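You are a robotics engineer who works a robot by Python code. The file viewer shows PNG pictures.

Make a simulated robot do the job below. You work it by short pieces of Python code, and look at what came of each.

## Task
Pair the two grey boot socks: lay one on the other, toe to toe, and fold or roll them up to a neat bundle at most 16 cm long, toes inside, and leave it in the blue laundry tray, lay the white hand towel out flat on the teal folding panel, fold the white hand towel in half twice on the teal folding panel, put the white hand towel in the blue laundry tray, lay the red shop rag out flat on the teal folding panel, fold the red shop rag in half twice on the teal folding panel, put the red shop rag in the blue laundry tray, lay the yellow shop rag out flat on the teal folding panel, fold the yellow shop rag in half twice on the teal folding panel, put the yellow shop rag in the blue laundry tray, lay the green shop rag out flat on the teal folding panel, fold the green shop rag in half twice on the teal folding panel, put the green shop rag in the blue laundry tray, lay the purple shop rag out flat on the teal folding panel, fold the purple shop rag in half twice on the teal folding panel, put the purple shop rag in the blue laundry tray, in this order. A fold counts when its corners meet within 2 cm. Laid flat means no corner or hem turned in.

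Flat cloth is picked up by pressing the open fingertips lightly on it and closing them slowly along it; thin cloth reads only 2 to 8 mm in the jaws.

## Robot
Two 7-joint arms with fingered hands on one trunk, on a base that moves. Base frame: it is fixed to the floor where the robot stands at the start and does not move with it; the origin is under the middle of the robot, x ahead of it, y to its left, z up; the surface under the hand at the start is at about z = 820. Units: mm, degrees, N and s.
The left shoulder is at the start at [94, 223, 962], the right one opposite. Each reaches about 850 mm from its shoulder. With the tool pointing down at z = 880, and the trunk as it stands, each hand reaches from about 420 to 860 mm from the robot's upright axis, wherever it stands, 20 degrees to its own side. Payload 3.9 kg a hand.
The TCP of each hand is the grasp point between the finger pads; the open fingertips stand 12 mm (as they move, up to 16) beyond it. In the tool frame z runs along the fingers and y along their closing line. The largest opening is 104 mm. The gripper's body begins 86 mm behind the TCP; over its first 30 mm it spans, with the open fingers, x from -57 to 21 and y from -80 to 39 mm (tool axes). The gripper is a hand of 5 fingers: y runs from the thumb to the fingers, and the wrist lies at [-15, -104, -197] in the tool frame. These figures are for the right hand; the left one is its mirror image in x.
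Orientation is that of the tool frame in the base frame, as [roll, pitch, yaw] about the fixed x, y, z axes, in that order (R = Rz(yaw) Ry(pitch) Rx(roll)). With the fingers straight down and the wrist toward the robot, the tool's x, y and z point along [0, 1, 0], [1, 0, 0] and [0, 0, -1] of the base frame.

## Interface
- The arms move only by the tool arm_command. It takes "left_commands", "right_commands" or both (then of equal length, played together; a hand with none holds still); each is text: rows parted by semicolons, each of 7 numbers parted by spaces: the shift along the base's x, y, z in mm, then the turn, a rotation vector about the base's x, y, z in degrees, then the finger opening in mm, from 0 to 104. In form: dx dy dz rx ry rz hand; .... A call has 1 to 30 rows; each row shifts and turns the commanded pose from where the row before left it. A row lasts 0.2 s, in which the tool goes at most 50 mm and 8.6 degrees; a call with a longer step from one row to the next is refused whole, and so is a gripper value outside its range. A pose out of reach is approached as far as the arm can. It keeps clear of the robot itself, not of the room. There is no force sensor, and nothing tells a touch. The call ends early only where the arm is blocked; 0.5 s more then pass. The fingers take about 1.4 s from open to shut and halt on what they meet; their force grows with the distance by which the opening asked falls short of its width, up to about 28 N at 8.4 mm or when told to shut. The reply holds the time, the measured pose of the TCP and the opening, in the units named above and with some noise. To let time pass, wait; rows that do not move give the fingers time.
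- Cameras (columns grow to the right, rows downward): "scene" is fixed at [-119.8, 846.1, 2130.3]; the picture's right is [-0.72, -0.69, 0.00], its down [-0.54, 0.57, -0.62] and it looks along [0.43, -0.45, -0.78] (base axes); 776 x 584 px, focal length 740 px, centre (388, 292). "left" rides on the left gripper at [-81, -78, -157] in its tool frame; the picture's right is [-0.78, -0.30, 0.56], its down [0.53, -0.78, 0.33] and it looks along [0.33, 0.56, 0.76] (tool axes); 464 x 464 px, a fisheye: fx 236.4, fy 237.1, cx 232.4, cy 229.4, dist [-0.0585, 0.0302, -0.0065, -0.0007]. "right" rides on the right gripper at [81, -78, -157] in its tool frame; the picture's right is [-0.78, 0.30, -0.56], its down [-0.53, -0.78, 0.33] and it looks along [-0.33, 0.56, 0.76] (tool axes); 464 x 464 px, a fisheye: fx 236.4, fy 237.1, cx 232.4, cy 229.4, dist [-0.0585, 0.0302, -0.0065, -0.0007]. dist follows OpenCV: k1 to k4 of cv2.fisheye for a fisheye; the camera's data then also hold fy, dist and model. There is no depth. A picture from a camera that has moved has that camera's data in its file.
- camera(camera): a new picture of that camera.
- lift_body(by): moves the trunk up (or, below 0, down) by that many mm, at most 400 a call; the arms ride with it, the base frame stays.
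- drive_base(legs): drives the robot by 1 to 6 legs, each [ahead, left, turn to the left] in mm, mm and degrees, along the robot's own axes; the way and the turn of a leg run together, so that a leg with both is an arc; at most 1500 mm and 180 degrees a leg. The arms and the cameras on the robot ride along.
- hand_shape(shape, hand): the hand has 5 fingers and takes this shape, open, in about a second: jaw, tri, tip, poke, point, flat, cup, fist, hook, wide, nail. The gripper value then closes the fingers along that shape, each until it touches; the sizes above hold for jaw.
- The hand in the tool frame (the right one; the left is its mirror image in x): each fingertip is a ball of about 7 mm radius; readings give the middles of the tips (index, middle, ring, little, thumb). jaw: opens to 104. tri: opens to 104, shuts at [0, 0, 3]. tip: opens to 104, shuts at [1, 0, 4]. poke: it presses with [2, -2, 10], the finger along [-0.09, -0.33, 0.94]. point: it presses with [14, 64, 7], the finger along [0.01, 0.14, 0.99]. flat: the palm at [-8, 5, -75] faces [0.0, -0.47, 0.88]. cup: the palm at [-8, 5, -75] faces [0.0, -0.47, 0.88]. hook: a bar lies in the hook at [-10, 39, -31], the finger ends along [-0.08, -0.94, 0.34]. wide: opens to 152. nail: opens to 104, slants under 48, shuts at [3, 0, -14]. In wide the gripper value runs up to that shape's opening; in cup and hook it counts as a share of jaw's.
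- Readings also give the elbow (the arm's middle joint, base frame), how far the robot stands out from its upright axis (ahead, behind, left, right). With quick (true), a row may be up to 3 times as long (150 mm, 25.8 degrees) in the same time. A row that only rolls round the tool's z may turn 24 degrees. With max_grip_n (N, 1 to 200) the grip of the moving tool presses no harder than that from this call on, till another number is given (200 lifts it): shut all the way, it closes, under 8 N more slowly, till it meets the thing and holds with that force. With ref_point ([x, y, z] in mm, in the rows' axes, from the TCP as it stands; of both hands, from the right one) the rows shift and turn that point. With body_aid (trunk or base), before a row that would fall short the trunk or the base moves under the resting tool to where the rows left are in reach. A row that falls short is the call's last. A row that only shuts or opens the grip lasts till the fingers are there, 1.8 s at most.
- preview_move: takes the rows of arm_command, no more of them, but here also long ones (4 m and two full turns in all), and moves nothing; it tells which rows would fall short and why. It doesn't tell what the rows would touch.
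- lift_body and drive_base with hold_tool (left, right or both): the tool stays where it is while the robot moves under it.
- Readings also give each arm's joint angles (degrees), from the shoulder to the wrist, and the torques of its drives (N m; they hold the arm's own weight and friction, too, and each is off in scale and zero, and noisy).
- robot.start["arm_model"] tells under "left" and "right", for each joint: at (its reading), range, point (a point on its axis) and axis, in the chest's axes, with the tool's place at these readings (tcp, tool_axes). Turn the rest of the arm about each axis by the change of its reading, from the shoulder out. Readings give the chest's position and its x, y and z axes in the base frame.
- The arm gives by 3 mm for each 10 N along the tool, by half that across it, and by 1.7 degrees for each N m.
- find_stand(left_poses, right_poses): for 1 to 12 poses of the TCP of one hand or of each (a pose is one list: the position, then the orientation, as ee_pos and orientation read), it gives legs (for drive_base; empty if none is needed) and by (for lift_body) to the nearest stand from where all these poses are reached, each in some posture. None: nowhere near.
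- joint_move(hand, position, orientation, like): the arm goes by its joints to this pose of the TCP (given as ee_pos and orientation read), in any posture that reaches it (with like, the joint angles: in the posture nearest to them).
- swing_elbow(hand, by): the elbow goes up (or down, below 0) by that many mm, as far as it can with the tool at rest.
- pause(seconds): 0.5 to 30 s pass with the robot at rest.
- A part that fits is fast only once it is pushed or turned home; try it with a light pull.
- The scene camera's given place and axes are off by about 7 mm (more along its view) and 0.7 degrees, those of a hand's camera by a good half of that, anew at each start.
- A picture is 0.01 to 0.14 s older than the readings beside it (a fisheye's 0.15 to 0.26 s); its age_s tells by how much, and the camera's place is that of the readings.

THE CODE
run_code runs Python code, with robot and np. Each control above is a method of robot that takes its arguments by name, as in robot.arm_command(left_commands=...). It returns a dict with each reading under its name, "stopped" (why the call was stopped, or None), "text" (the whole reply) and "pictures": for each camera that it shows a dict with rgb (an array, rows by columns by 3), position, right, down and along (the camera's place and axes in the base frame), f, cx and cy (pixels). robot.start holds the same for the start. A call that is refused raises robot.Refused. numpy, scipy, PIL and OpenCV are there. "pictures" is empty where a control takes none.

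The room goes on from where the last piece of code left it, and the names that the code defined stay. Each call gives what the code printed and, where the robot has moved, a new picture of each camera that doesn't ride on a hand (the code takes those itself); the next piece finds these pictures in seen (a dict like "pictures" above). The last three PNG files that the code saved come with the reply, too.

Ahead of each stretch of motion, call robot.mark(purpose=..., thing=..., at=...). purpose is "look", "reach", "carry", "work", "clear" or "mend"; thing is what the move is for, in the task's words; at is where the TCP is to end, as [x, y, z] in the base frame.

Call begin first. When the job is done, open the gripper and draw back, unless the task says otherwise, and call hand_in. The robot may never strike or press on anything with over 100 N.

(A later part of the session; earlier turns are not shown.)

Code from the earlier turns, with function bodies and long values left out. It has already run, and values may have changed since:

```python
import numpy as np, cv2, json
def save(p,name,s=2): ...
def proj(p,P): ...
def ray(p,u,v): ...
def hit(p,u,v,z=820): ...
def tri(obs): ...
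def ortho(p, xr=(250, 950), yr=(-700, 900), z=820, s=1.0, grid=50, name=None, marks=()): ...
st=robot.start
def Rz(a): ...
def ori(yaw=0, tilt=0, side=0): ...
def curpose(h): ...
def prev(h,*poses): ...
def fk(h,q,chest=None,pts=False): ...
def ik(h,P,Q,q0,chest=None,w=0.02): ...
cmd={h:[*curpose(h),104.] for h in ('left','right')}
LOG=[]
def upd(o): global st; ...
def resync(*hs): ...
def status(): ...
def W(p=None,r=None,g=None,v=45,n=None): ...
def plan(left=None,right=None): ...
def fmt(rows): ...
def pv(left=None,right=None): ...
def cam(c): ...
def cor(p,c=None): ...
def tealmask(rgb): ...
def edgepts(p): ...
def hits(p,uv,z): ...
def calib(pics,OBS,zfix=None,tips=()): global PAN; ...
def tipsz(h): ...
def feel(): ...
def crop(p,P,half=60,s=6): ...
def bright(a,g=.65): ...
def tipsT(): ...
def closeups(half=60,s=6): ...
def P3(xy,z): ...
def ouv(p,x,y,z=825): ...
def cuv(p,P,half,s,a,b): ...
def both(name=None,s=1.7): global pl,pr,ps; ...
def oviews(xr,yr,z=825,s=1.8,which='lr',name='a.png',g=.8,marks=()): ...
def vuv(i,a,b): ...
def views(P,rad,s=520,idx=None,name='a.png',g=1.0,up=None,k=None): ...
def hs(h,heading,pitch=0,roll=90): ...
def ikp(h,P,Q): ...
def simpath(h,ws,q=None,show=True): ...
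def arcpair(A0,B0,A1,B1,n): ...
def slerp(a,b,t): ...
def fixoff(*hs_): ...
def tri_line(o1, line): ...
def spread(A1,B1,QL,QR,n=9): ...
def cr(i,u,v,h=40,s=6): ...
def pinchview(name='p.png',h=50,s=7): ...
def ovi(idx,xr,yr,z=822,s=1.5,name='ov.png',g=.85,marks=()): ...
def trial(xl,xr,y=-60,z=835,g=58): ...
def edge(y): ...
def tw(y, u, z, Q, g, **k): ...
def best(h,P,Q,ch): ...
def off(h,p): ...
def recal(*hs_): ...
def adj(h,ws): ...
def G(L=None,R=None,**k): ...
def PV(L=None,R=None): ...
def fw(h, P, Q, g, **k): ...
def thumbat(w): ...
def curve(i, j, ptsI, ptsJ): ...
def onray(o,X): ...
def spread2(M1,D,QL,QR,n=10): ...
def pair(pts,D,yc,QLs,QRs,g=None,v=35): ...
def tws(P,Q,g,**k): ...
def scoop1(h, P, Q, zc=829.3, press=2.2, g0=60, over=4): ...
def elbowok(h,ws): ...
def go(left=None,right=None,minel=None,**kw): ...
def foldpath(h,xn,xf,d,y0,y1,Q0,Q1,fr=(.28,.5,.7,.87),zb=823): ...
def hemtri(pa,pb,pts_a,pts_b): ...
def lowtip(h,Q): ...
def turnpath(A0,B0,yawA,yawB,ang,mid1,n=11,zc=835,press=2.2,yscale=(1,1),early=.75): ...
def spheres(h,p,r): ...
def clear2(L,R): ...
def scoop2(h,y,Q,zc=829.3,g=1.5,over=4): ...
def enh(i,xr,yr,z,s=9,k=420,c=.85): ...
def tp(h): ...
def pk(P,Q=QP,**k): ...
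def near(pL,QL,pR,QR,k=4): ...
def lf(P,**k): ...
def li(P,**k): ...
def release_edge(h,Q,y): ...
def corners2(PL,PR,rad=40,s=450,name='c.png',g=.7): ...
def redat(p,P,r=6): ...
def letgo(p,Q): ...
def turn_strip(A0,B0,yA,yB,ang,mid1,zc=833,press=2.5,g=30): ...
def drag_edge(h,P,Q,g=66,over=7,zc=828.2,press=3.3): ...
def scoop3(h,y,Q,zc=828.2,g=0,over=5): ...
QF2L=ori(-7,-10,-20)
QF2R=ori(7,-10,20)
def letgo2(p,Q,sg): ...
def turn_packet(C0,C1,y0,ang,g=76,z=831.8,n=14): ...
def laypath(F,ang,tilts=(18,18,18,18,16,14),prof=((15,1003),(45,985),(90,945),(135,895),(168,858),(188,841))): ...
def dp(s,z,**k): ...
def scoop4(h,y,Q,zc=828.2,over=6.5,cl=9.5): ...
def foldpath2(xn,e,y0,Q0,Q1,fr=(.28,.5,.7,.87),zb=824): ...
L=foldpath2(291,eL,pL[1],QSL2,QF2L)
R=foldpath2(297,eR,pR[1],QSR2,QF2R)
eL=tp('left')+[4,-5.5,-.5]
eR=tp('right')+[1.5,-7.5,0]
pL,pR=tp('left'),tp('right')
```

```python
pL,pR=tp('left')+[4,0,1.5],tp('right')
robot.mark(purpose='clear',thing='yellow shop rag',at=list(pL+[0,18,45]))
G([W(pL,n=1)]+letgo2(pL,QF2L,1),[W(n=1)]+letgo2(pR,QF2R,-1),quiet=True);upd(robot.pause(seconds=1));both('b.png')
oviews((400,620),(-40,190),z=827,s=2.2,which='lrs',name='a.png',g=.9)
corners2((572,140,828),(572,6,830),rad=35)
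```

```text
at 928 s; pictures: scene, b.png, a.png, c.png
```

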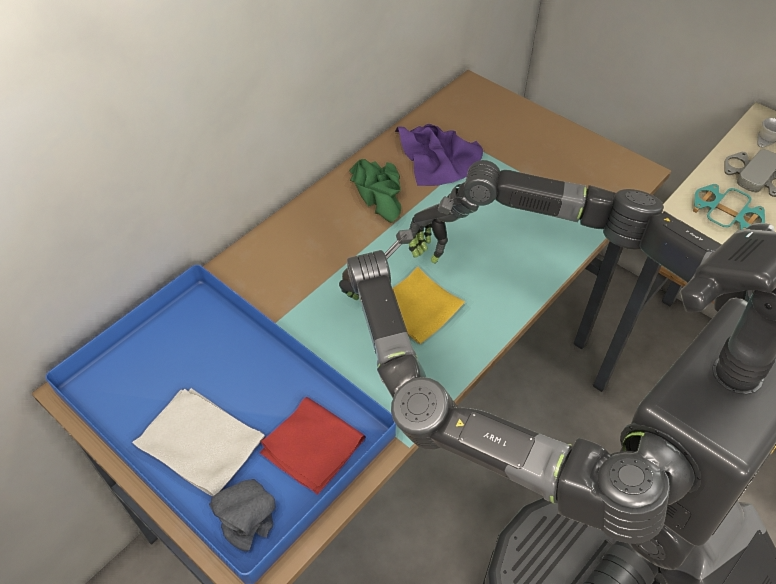

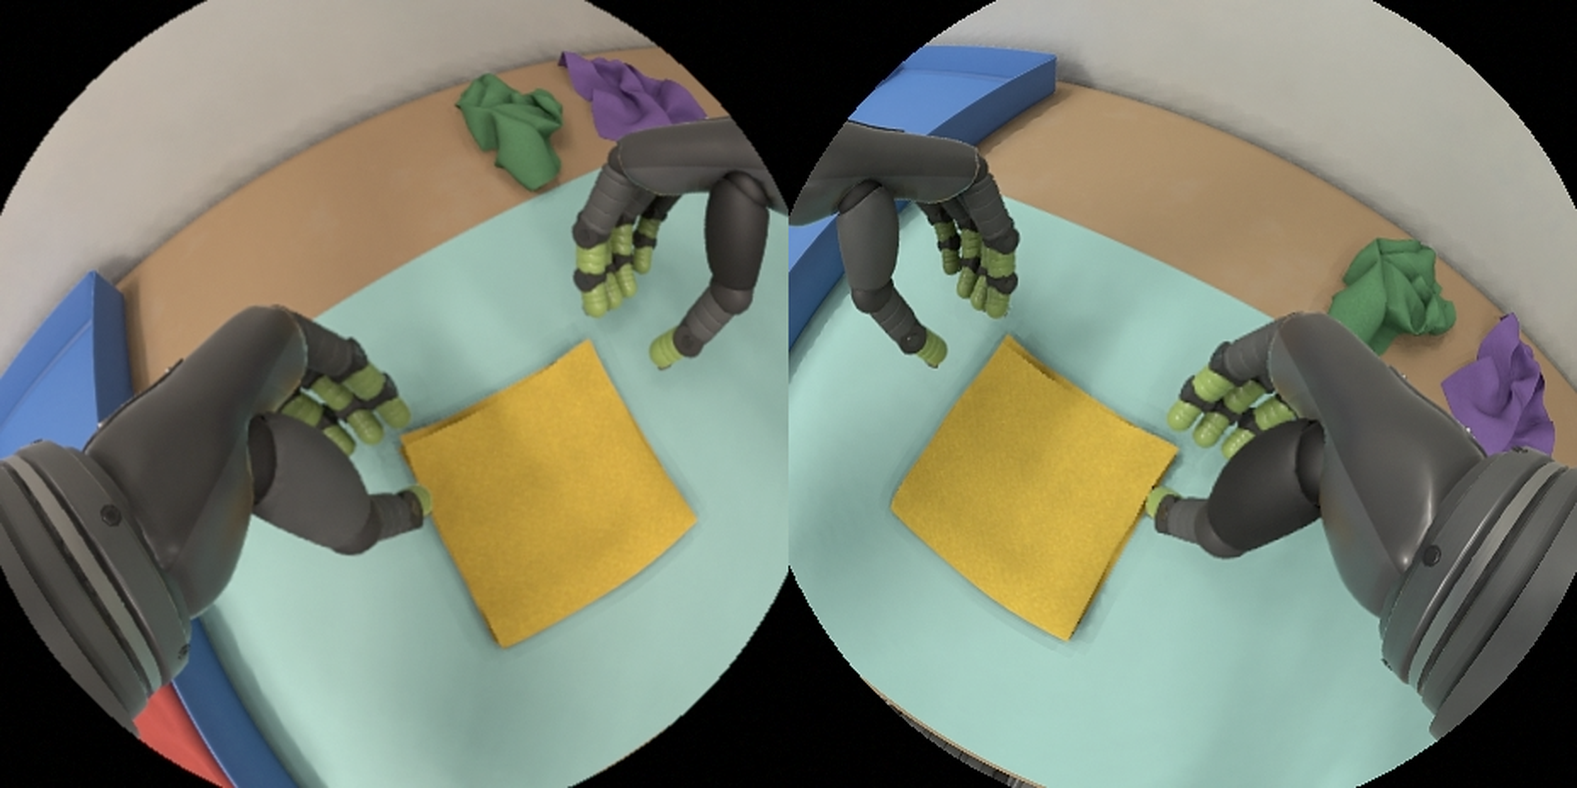

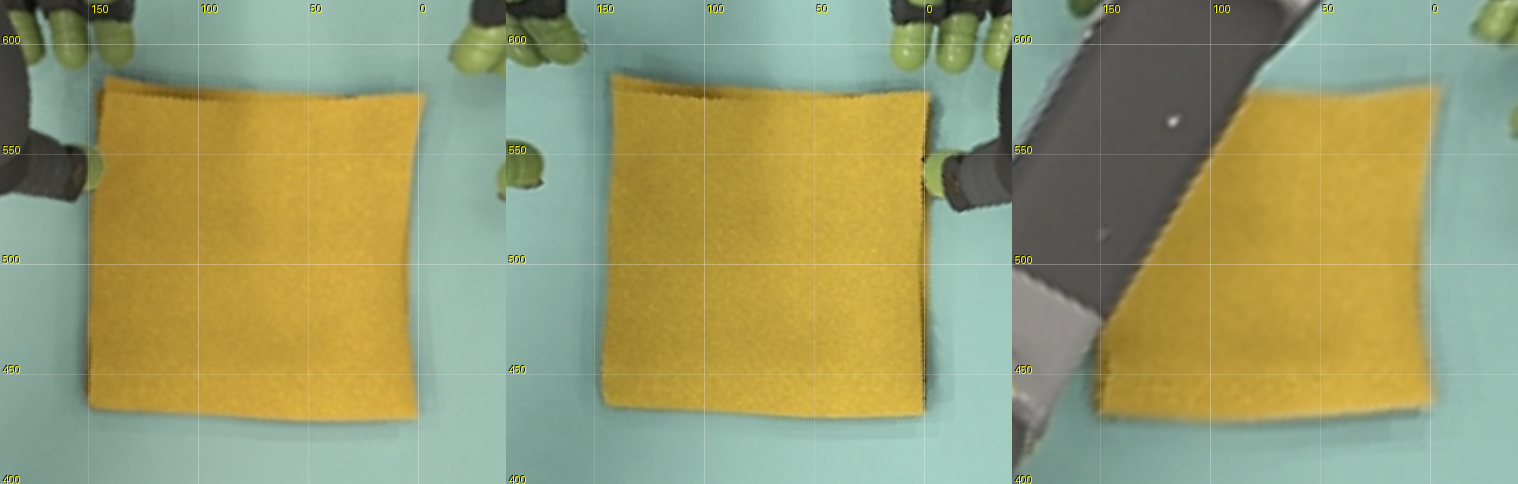

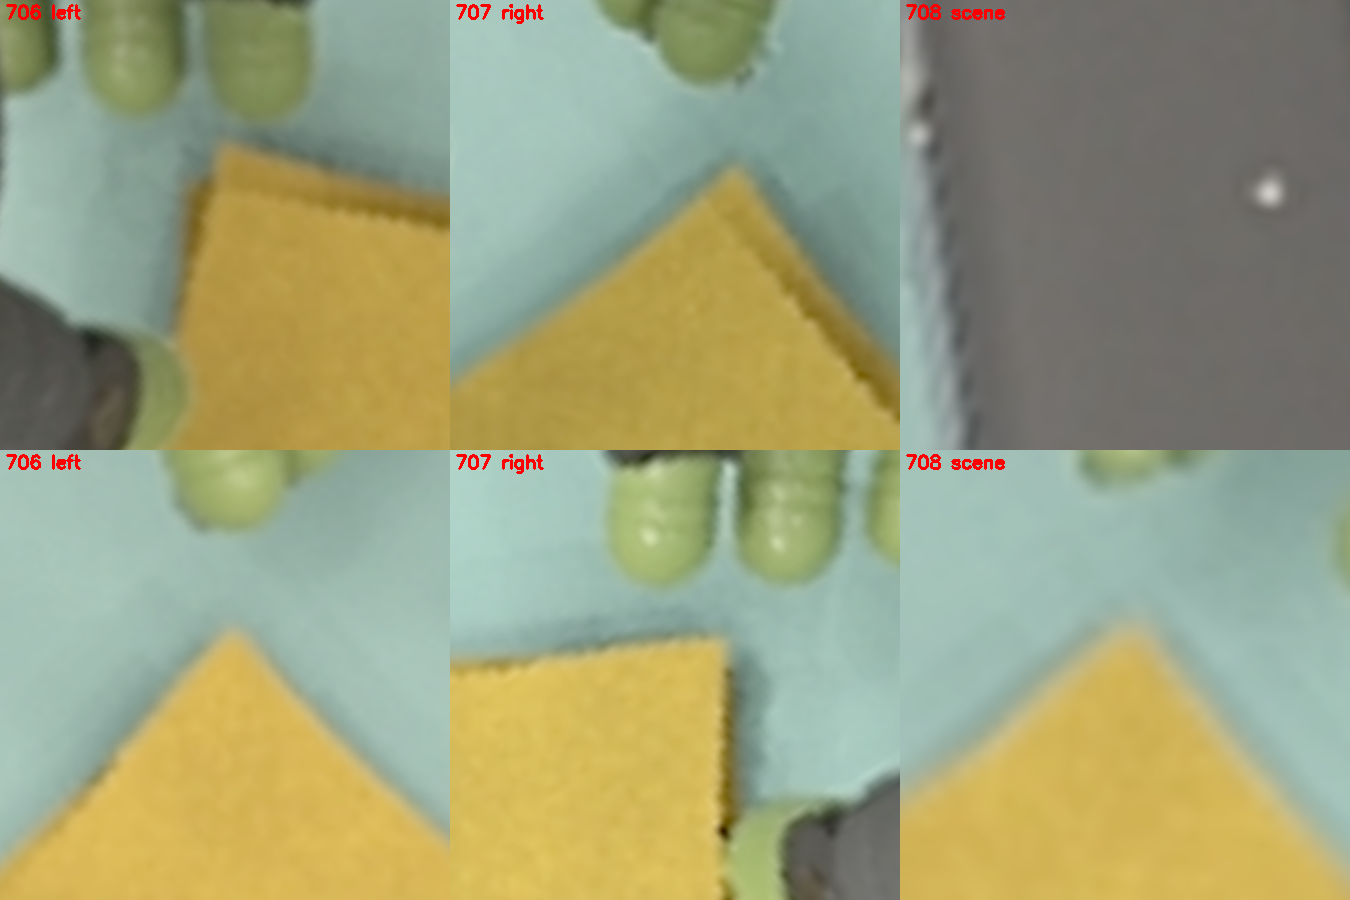

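```python
oviews((300,940),(330,780),z=828,s=1.6,which='s',name='a.png',g=.9)
```

```text
at 928 s; pictures: a.png
```

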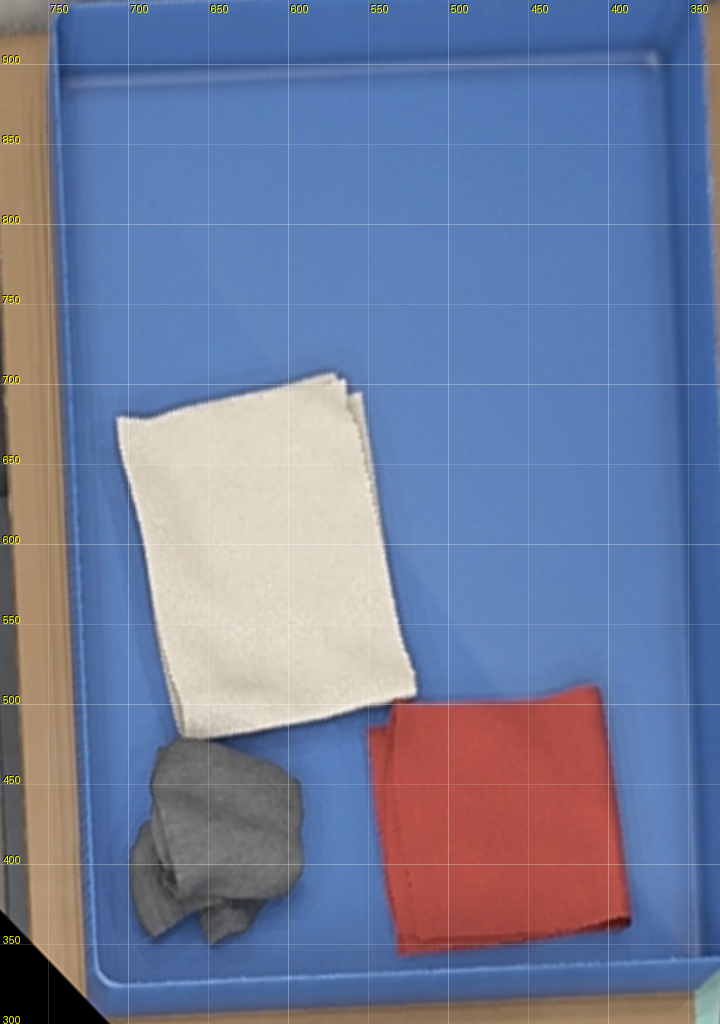

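```python
robot.mark(purpose='reach',thing='yellow shop rag',at=[505,73,831])
a,b,c=turn_packet((505,73),(372,150),-83,112,z=830.6)
R=[W([500,-90,925],ori(10,5,8),40,n=4),W([470,-170,950],ori(10,20),50,n=4)]
print(PV(a+b+c,R),clear2(a+b+c,R))
G(a,R,quiet=True);recal()
C0=np.array([505,73.]);C1=np.array([374,150.])
b=[W([*C0,839],ori(-83,.9),n=2),W([*C0,830.6],ori(-83,.9),n=2)]
G(b,None,quiet=True);feel()
robot.mark(purpose='carry',thing='yellow shop rag',at=[374,150,831])
c=[W([*(C0+(C1-C0)*t),830.6],ori(-83+112*t,.9),n=1) for t in np.arange(1,15)/14]
G(c,None,quiet=True);feel();both('b.png')
oviews((270,520),(20,280),z=826,s=2,which='lrs',name='a.png',g=.9)
```

```text
left maxerr 0 min elbow z 956 min wrist z 1027 q [56, 18, -66, 102, 17, -109, 89] elbow [167.0, 387.0, 956.0] wrist [273.0, 112.0, 1027.0]
right maxerr 0 min elbow z 1074 min wrist z 1094 q [73, 59, -70, 106, 42, -50, 48] elbow [81.0, -412.0, 1081.0] wrist [309.0, -214.0, 1102.0]
every row is in reach (62, 0)
left cmdz 830.7 z 833.9 tips [822.3 822.9 825.9 839.3 823.7] gap 76.8 tq [15.56, -2.03, 1.84, 2.84, 0.25, 0.46, 0.03]
right cmdz 952.1 z 951.3 tips [951.4 950.7 955.6 966.8 930.6] gap 49.1 tq [11.62, 3.06, 8.16, 0.98, -0.51, 0.64, -0.06]
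left cmdz 829.5 z 833.9 tips [823.2 823.9 826.8 839.8 824.6] gap 44.7 tq [10.34, 0.16, 2.91, 2.14, 0.35, -0.36, -0.09]
right cmdz 952.1 z 951.2 tips [951.3 950.6 955.5 966.7 930.5] gap 49.1 tq [11.6, 3.35, 8.18, 0.6, -0.67, 0.55, 0.0]
at 936 s; pictures: scene, b.png, a.png
```

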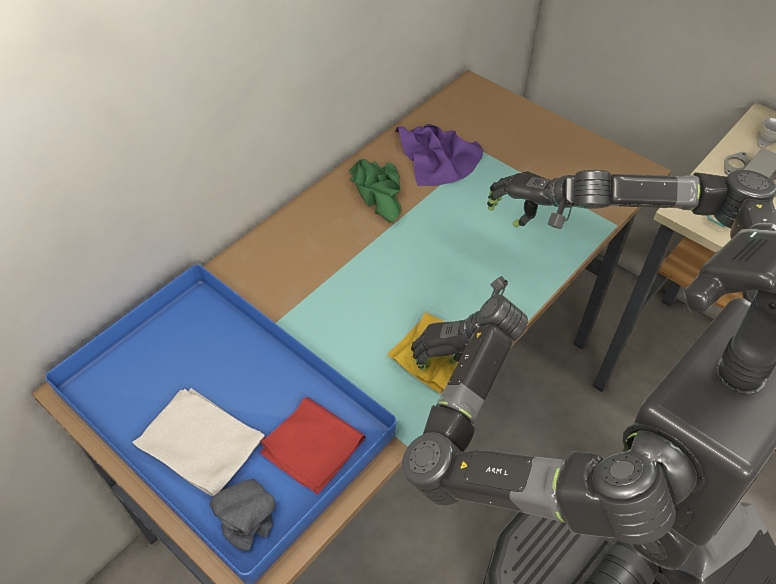

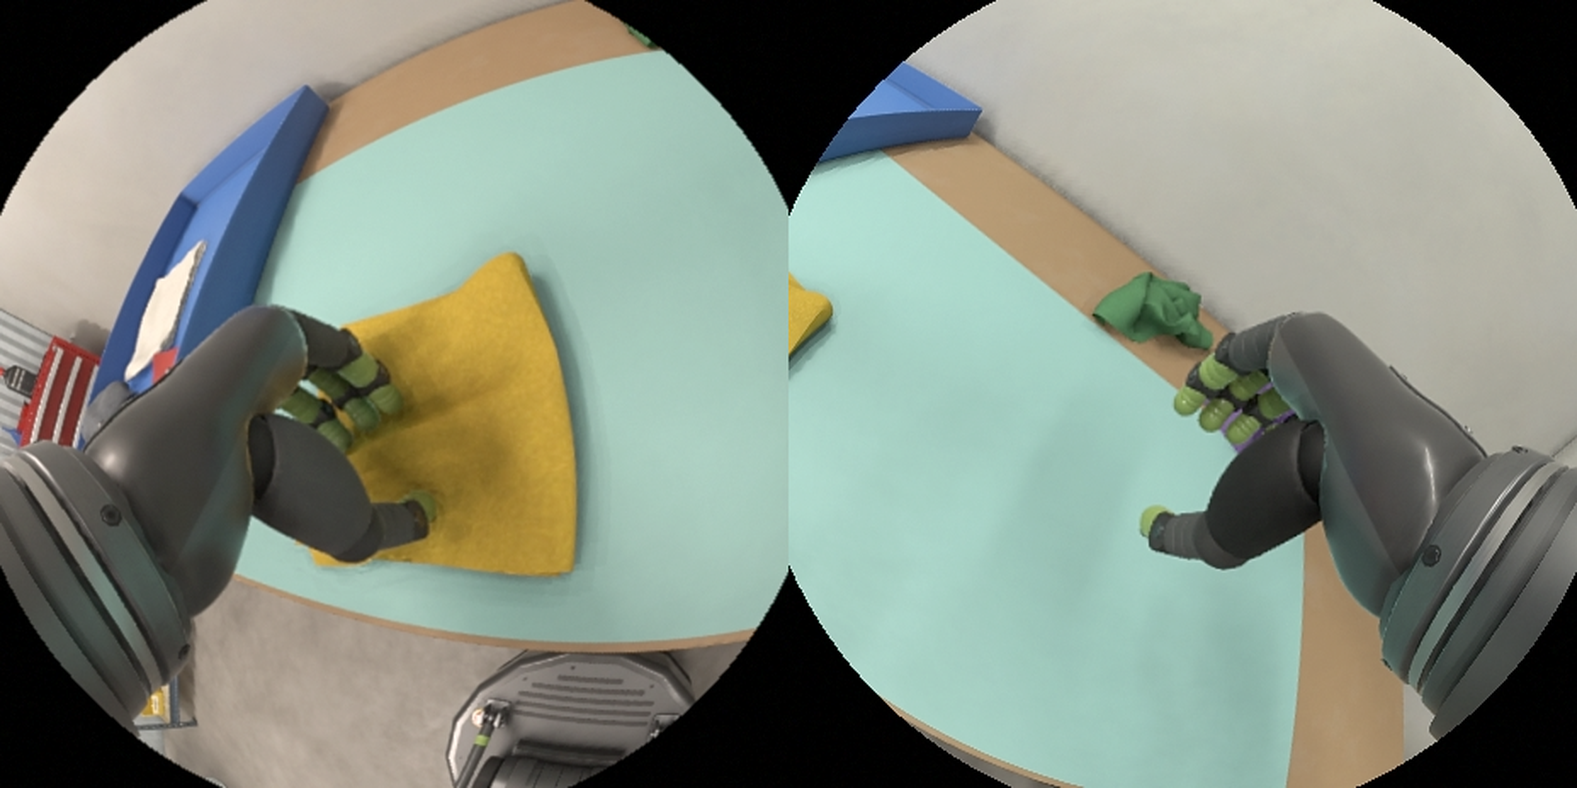

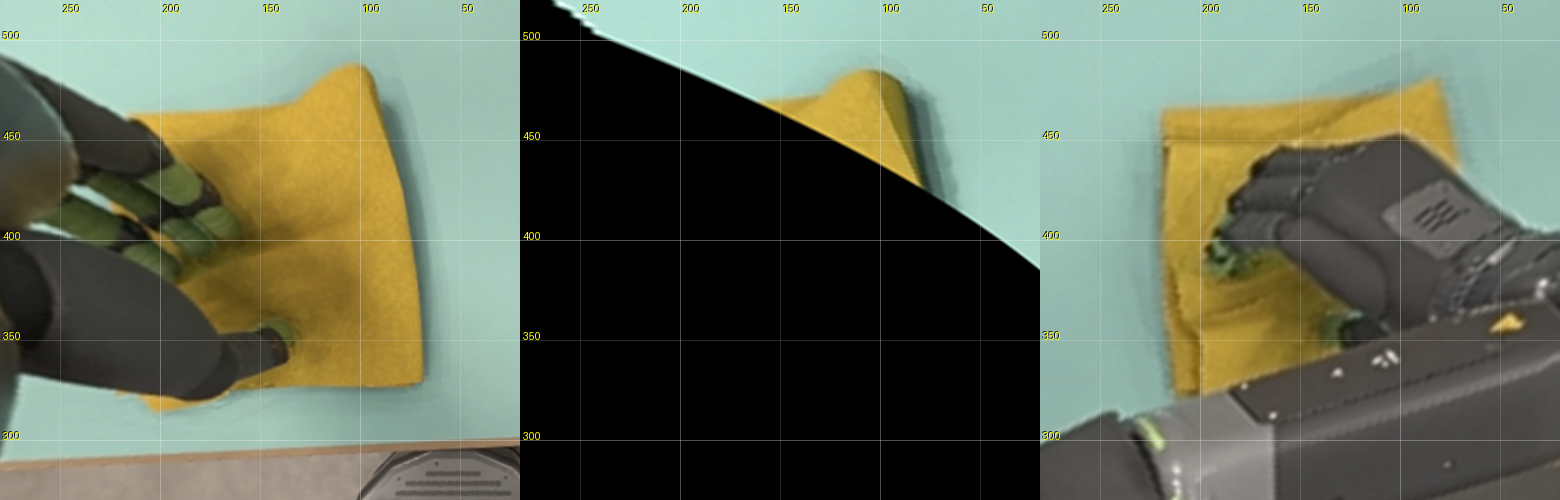

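```python
print(cmd['left'][2],st['left_fingertips'],tipsz('left').round(1));status()
views((390,160,828),110,s=760,idx=[len(LOG)-3,len(LOG)-1],name='a.png',g=.8,k=2)
```

```text
76 [[-5.5, 30.7, 4.4], [10.9, 29.9, 3.5], [27.8, 25.1, 0.3], [41.7, 28.3, -12.7], [-0.6, -26.8, 1.7]] [[402.  158.6 830.2]
 [393.4 172.6 830.9]
 [380.9 185.1 833.8]
 [376.7 198.8 846.8]
 [349.3 135.1 831.6]]
left [372.4 148.6 833.9] err [-1.6 -1.4  4.4] ang 0.7 gap 44.7 elbow [176.0, 397.0, 974.0] q [60, 19, -71, 103, 21, -108, 94]
right [ 471.4 -168.9  951.2] err [-0.2 -0.4 -0.9] ang 0.4 gap 49.1 elbow [82.0, -408.0, 1086.0] q [74, 59, -72, 106, 42, -49, 49]
at 936 s; pictures: a.png
```

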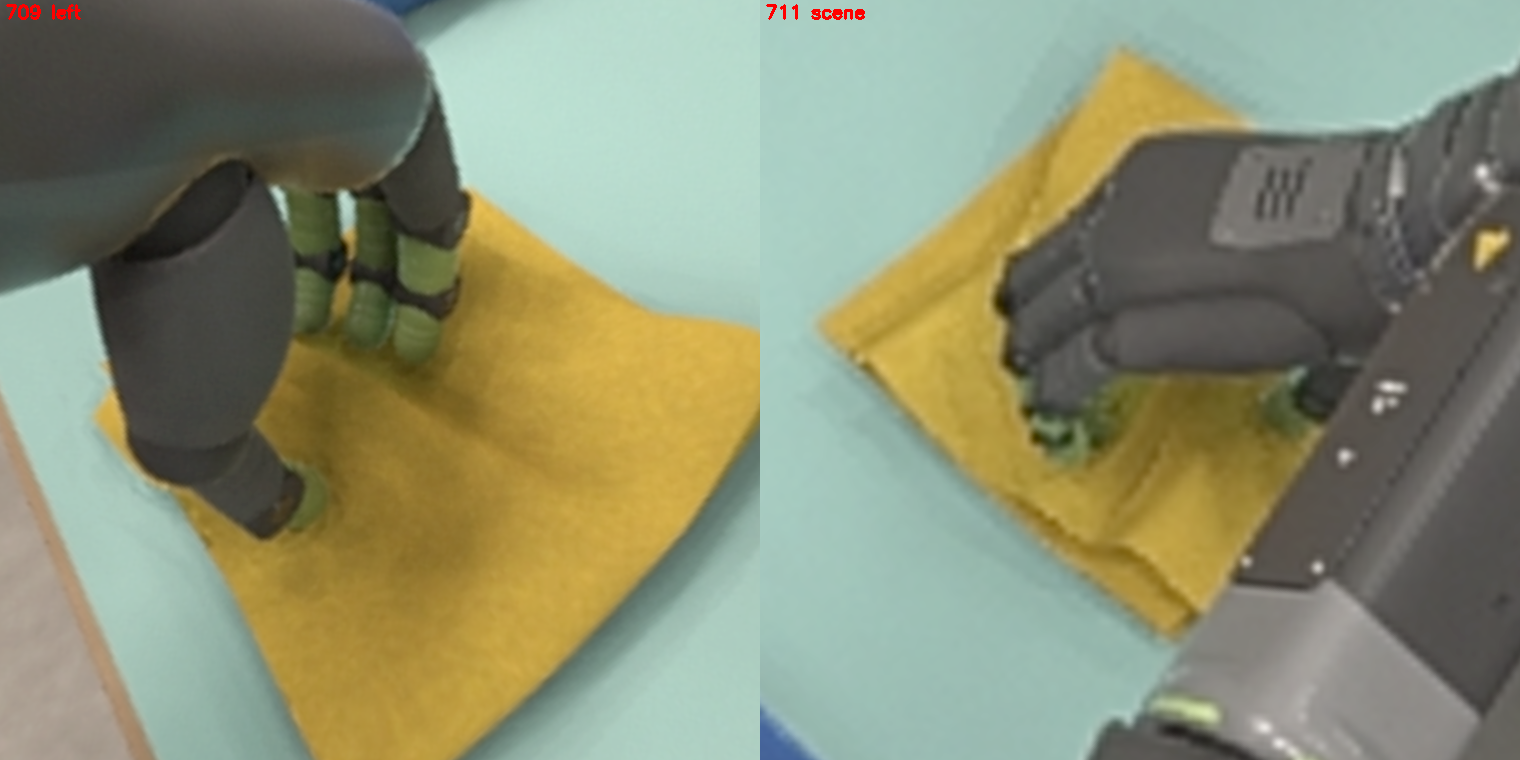

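```python
robot.mark(purpose='mend',thing='yellow shop rag',at=[382,154,831])
Q=cmd['left'][1];p0=tp('left');u=Q.apply([0,1,0])
cmd['left'][2]=46.
L=[W(p0+u*2+[0,0,1],Q,50,n=1),W(p0+u*9.5+[0,0,1],Q,64,n=3),W(n=1)]
G(L,None,quiet=True);feel();print(tipsz('left').round(1));both()
oviews((270,520),(20,280),z=826,s=2.6,which='ls',name='a.png',g=.9)
```

```text
left cmdz 830.7 z 832.3 tips [821.5 821.4 826.  837.3 821.7] gap 66.1 tq [12.58, 0.24, 3.99, 2.63, -0.47, -0.06, -0.02]
right cmdz 952.1 z 951.2 tips [951.3 950.6 955.5 966.7 930.5] gap 49.1 tq [11.76, 4.18, 8.4, 1.2, -0.67, 0.64, -0.05]
[[417.6 168.1 828.5]
 [409.1 183.3 828.4]
 [400.1 197.8 833. ]
 [394.2 210.8 844.3]
 [343.  135.  828.7]]
at 938 s; pictures: scene, a.png
```

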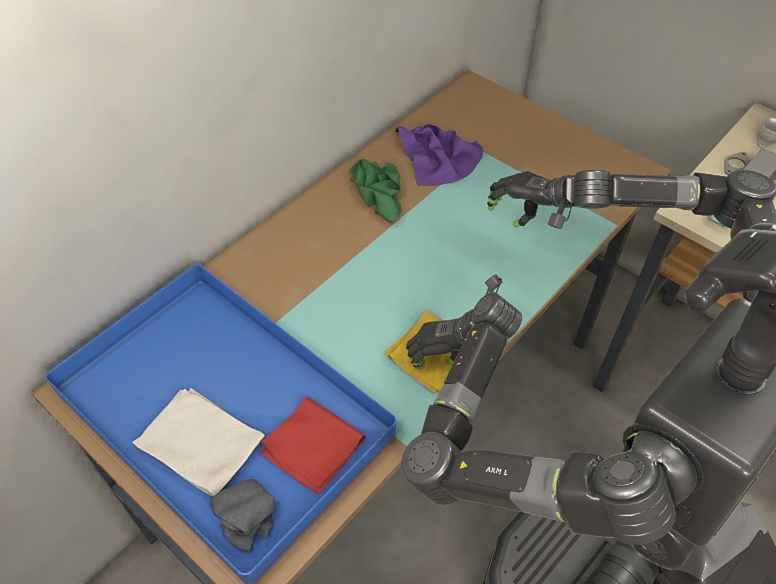

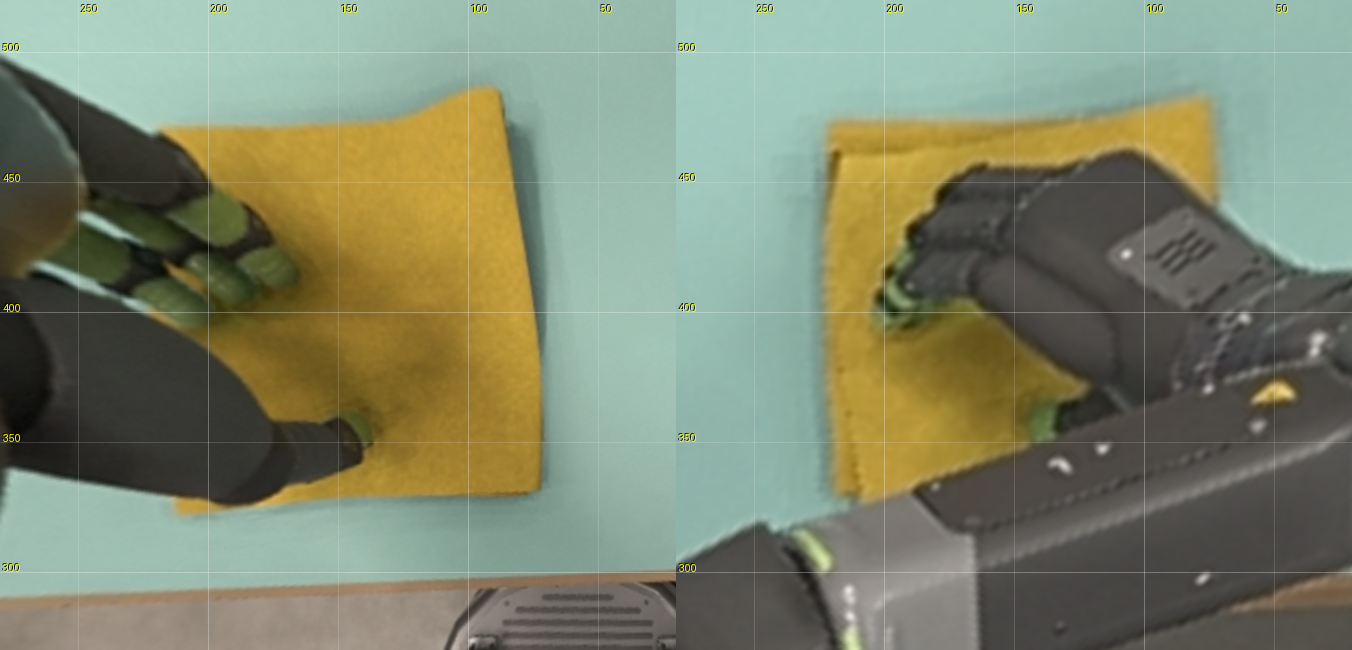

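```python
robot.mark(purpose='carry',thing='yellow shop rag',at=[355,154,831])
pL=tp('left')+[-26,0,0];Q0=cmd['left'][1]
G([W(pL,Q0,69,n=3)],None,quiet=True);feel()
robot.mark(purpose='reach',thing='yellow shop rag',at=[285,200,833])
QSC=ori(-32,50);yL=188
L=[W(pL+[0,3,28],Q0,n=2),fw('left',[345,190,897],ori(-5,22),66,n=5),fw('left',[edge(yL)+30,yL+3,884],ori(-27,43),72,n=4),fw('left',[edge(yL)+36,yL,856],QSC,76,n=2)]
print([thumbat(w) for w in L[1:]],edge(215));print(PV(L,None))
G(L[:2],None,quiet=True);both();i1=len(LOG)-3
oviews((270,520),(20,280),z=826,s=2.6,which='ls',name='b.png',g=.9)
G(L[2:],None,quiet=True);recal();both();print(tipsz('left').round(1)[:2])
oviews((270,520),(20,280),z=826,s=2.2,which='s',name='a.png',g=.9)
views([303,208,826],35,s=520,name='c.png',g=.75,k=3,idx=[i1,len(LOG)-3,len(LOG)-1])
```

```text
left cmdz 830.4 z 833.2 tips [822.6 822.9 826.8 840.  822.2] gap 73.0 tq [11.71, -0.74, 3.91, 3.01, -0.26, -0.03, 0.01]
right cmdz 952.1 z 951.3 tips [951.4 950.7 955.6 966.8 930.6] gap 49.1 tq [11.88, 3.86, 8.11, 0.74, -0.63, 0.64, -0.11]
[array([270.8, 194. , 867.3]), array([260.8, 217.4, 825.6]), array([273.6, 216.7, 787.2])] 286.895
left maxerr 0 min elbow z 977 min wrist z 869 q [41, 61, -89, 120, -72, -42, 123] elbow [14.0, 581.0, 1004.0] wrist [119.0, 331.0, 869.0]
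every row is in reach
[[317.8 182.  853.2]
 [327.1 197.1 852.7]]
at 945 s; pictures: scene, b.png, a.png, c.png
```

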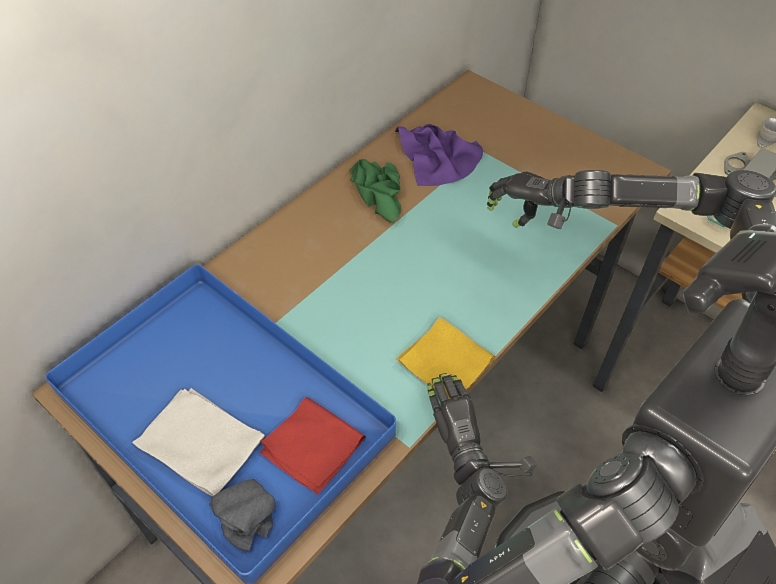

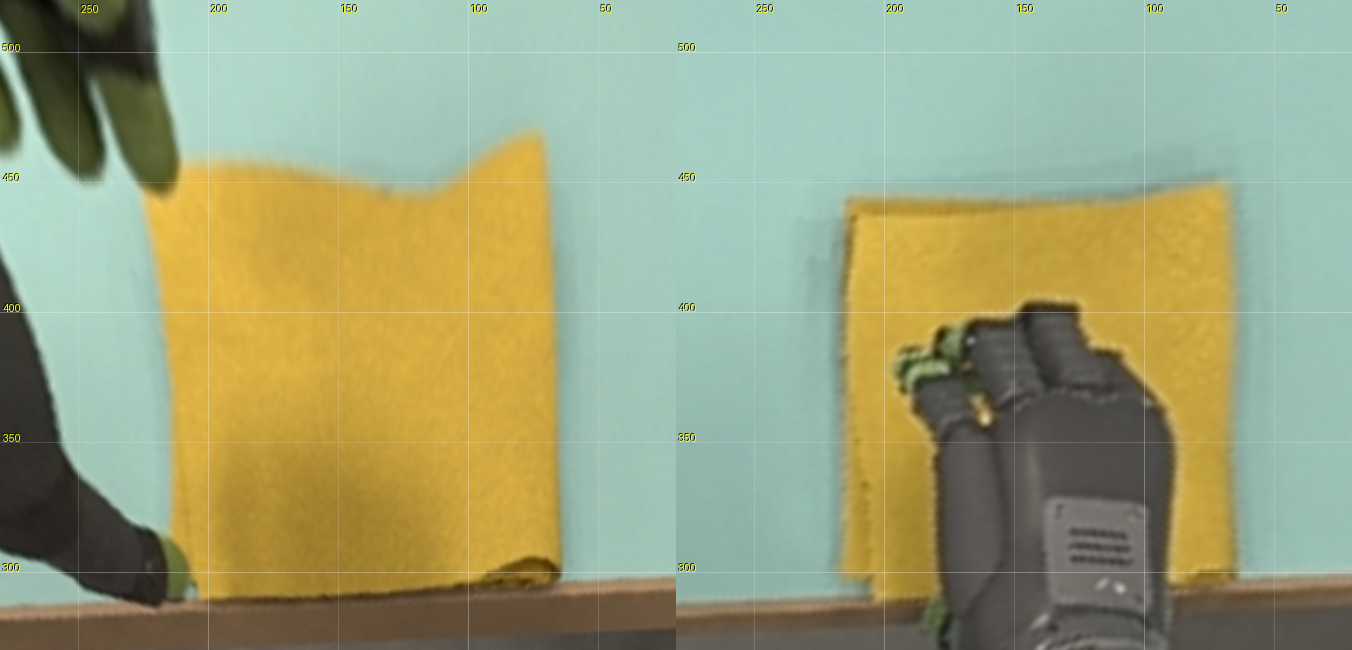

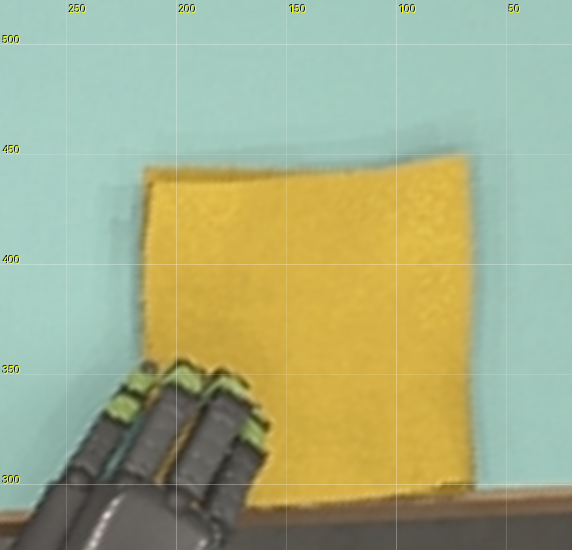

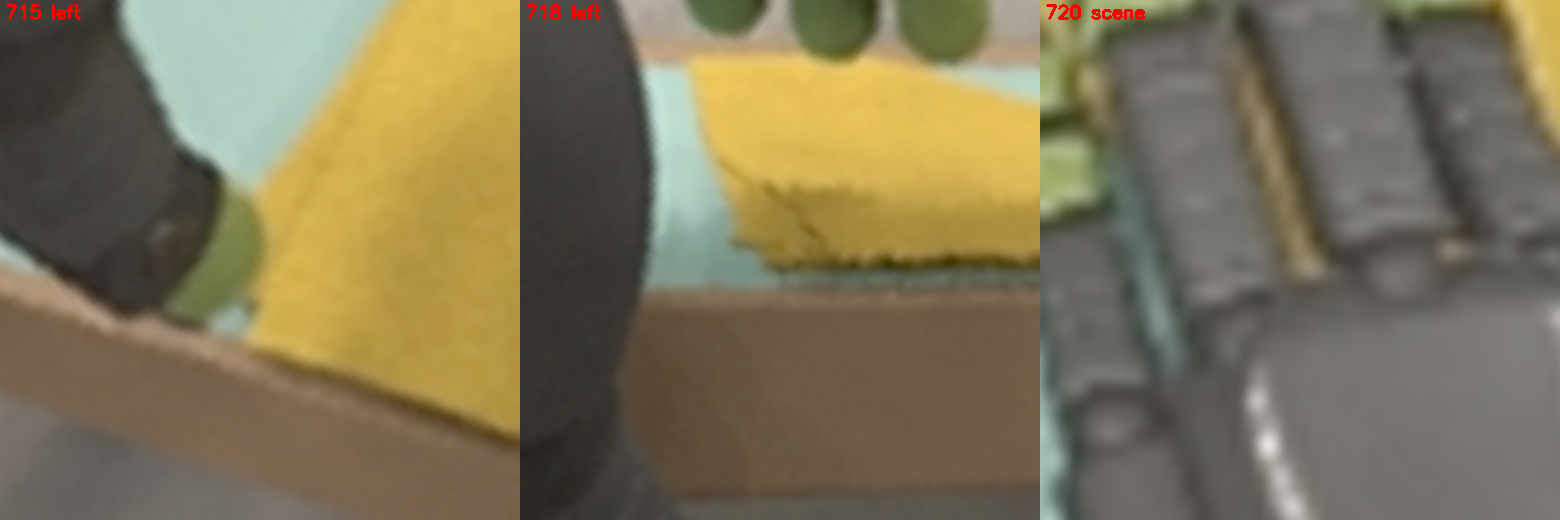

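```python
views([295,208,826],25,s=520,name='c.png',g=.8,k=3,idx=[715,718,717])
```

```text
at 945 s; pictures: c.png
```

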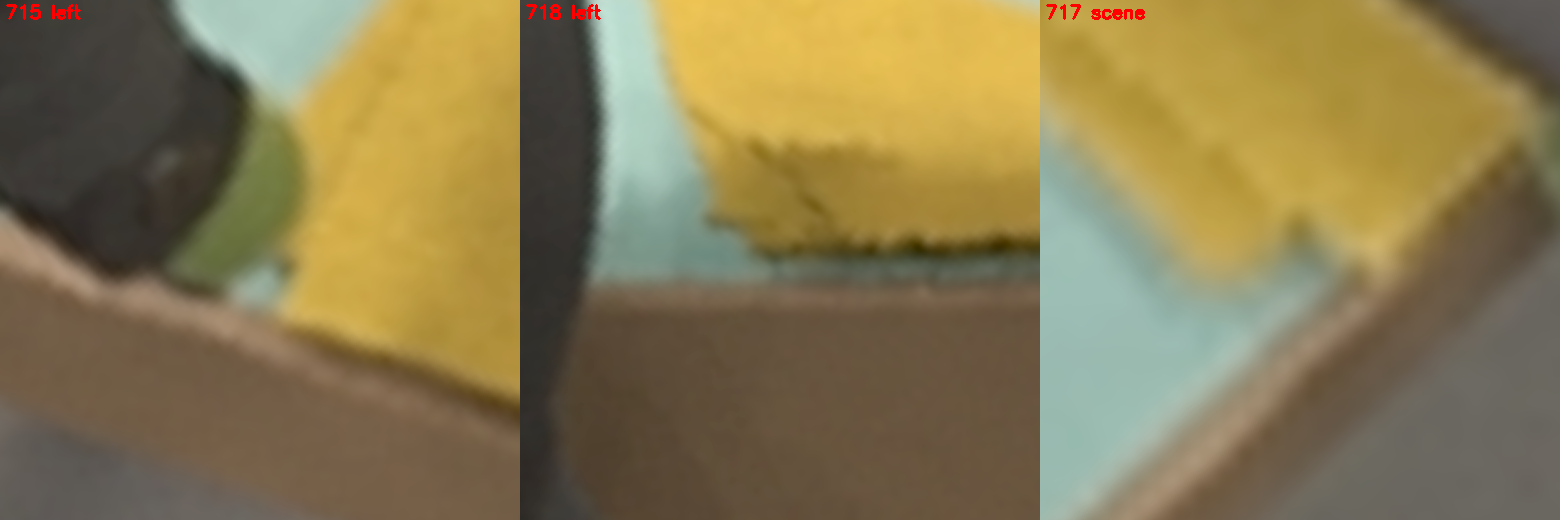

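```python
yL=186
robot.mark(purpose='reach',thing='yellow shop rag',at=[270,200,797])
G(drag_edge('left',(322,yL),QSC,g=76,over=7,zc=830,press=3.2),None,quiet=True);both();feel();print(tipsz('left').round(1)[:2],edge(yL))
views([285,193,824],40,s=700,idx=[len(LOG)-3,len(LOG)-1],name='c.png',g=.7,k=2)
```

```text
left cmdz 794.6 z 795.7 tips [821.7 822.6 823.6 831.4 750.3] gap 76.1 tq [4.9, 6.71, 2.47, 4.25, -0.37, 0.04, 0.09]
right cmdz 952.1 z 952.1 tips [952.2 951.5 956.5 967.7 931.4] gap 49.1 tq [11.98, 3.6, 8.33, 1.35, -0.57, 0.57, -0.07]
[[290.8 178.5 828.7]
 [301.7 192.4 829.6]] 288.258
at 948 s; pictures: scene, c.png
```

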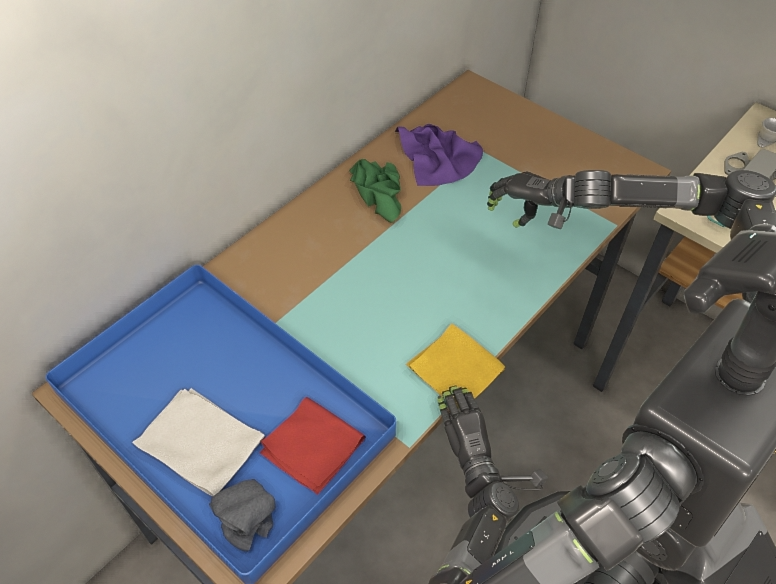

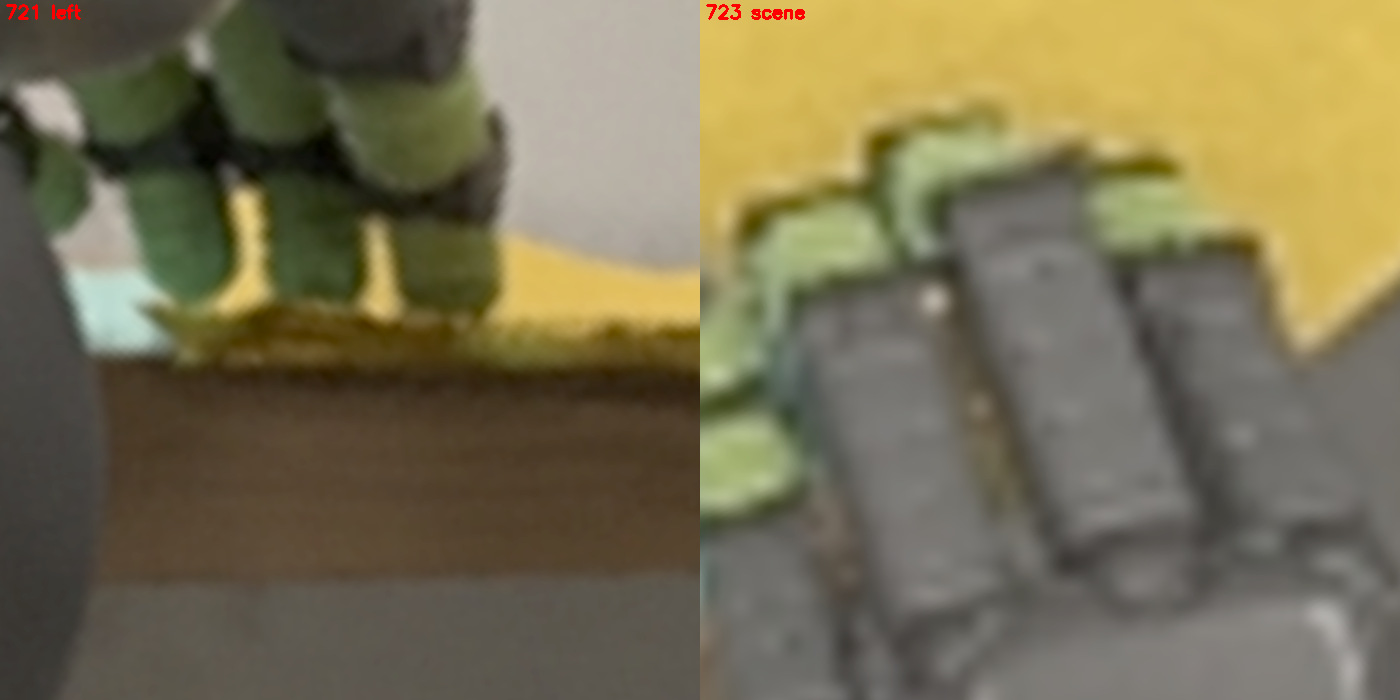

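```python
def scoop4(h,y,Q,zc=828.2,over=6.5,cl=10,g0=66):
    xe=edge(y);u=Q.apply([0,1,0])
    X=lambda g: xe-cl+(g+14)*u[0]
    return [fw(h,[xe+over,y,zc+2.2],Q,g0,n=1),fw(h,[X(36),y,zc+2.5],Q,36,n=3),fw(h,[X(15),y,zc+2.5],Q,15,n=2),fw(h,[xe-.5,y,zc+6.5],Q,0,n=2),W(n=3)]
robot.mark(purpose='carry',thing='yellow shop rag',at=[560,490,845])
L=scoop4('left',yL,QSC,zc=830.3,over=7,g0=76);print([thumbat(w) for w in L[:4]])
L+=[W(L[3]['p']+[18,-8,34],ori(-32,45),0,n=2)]
G(L,None,quiet=True);print(st['left_fingertips']);both('b.png')
views(tp('left')+[10,-5,-10],45,s=600,idx=[len(LOG)-3,len(LOG)-1],name='c.png',g=.7,k=2)
```

```text
[array([244.7, 214.7, 763.7]), array([276.7, 201. , 794.7]), array([276.7, 193.9, 810.8]), array([278.6, 188.8, 826.3])]
[[-7.0, 3.9, 4.7], [10.0, 3.7, 4.1], [27.7, -0.2, 0.4], [43.0, 41.4, -11.8], [-0.4, -11.4, 5.0]]
at 951 s; pictures: scene, b.png, c.png
```

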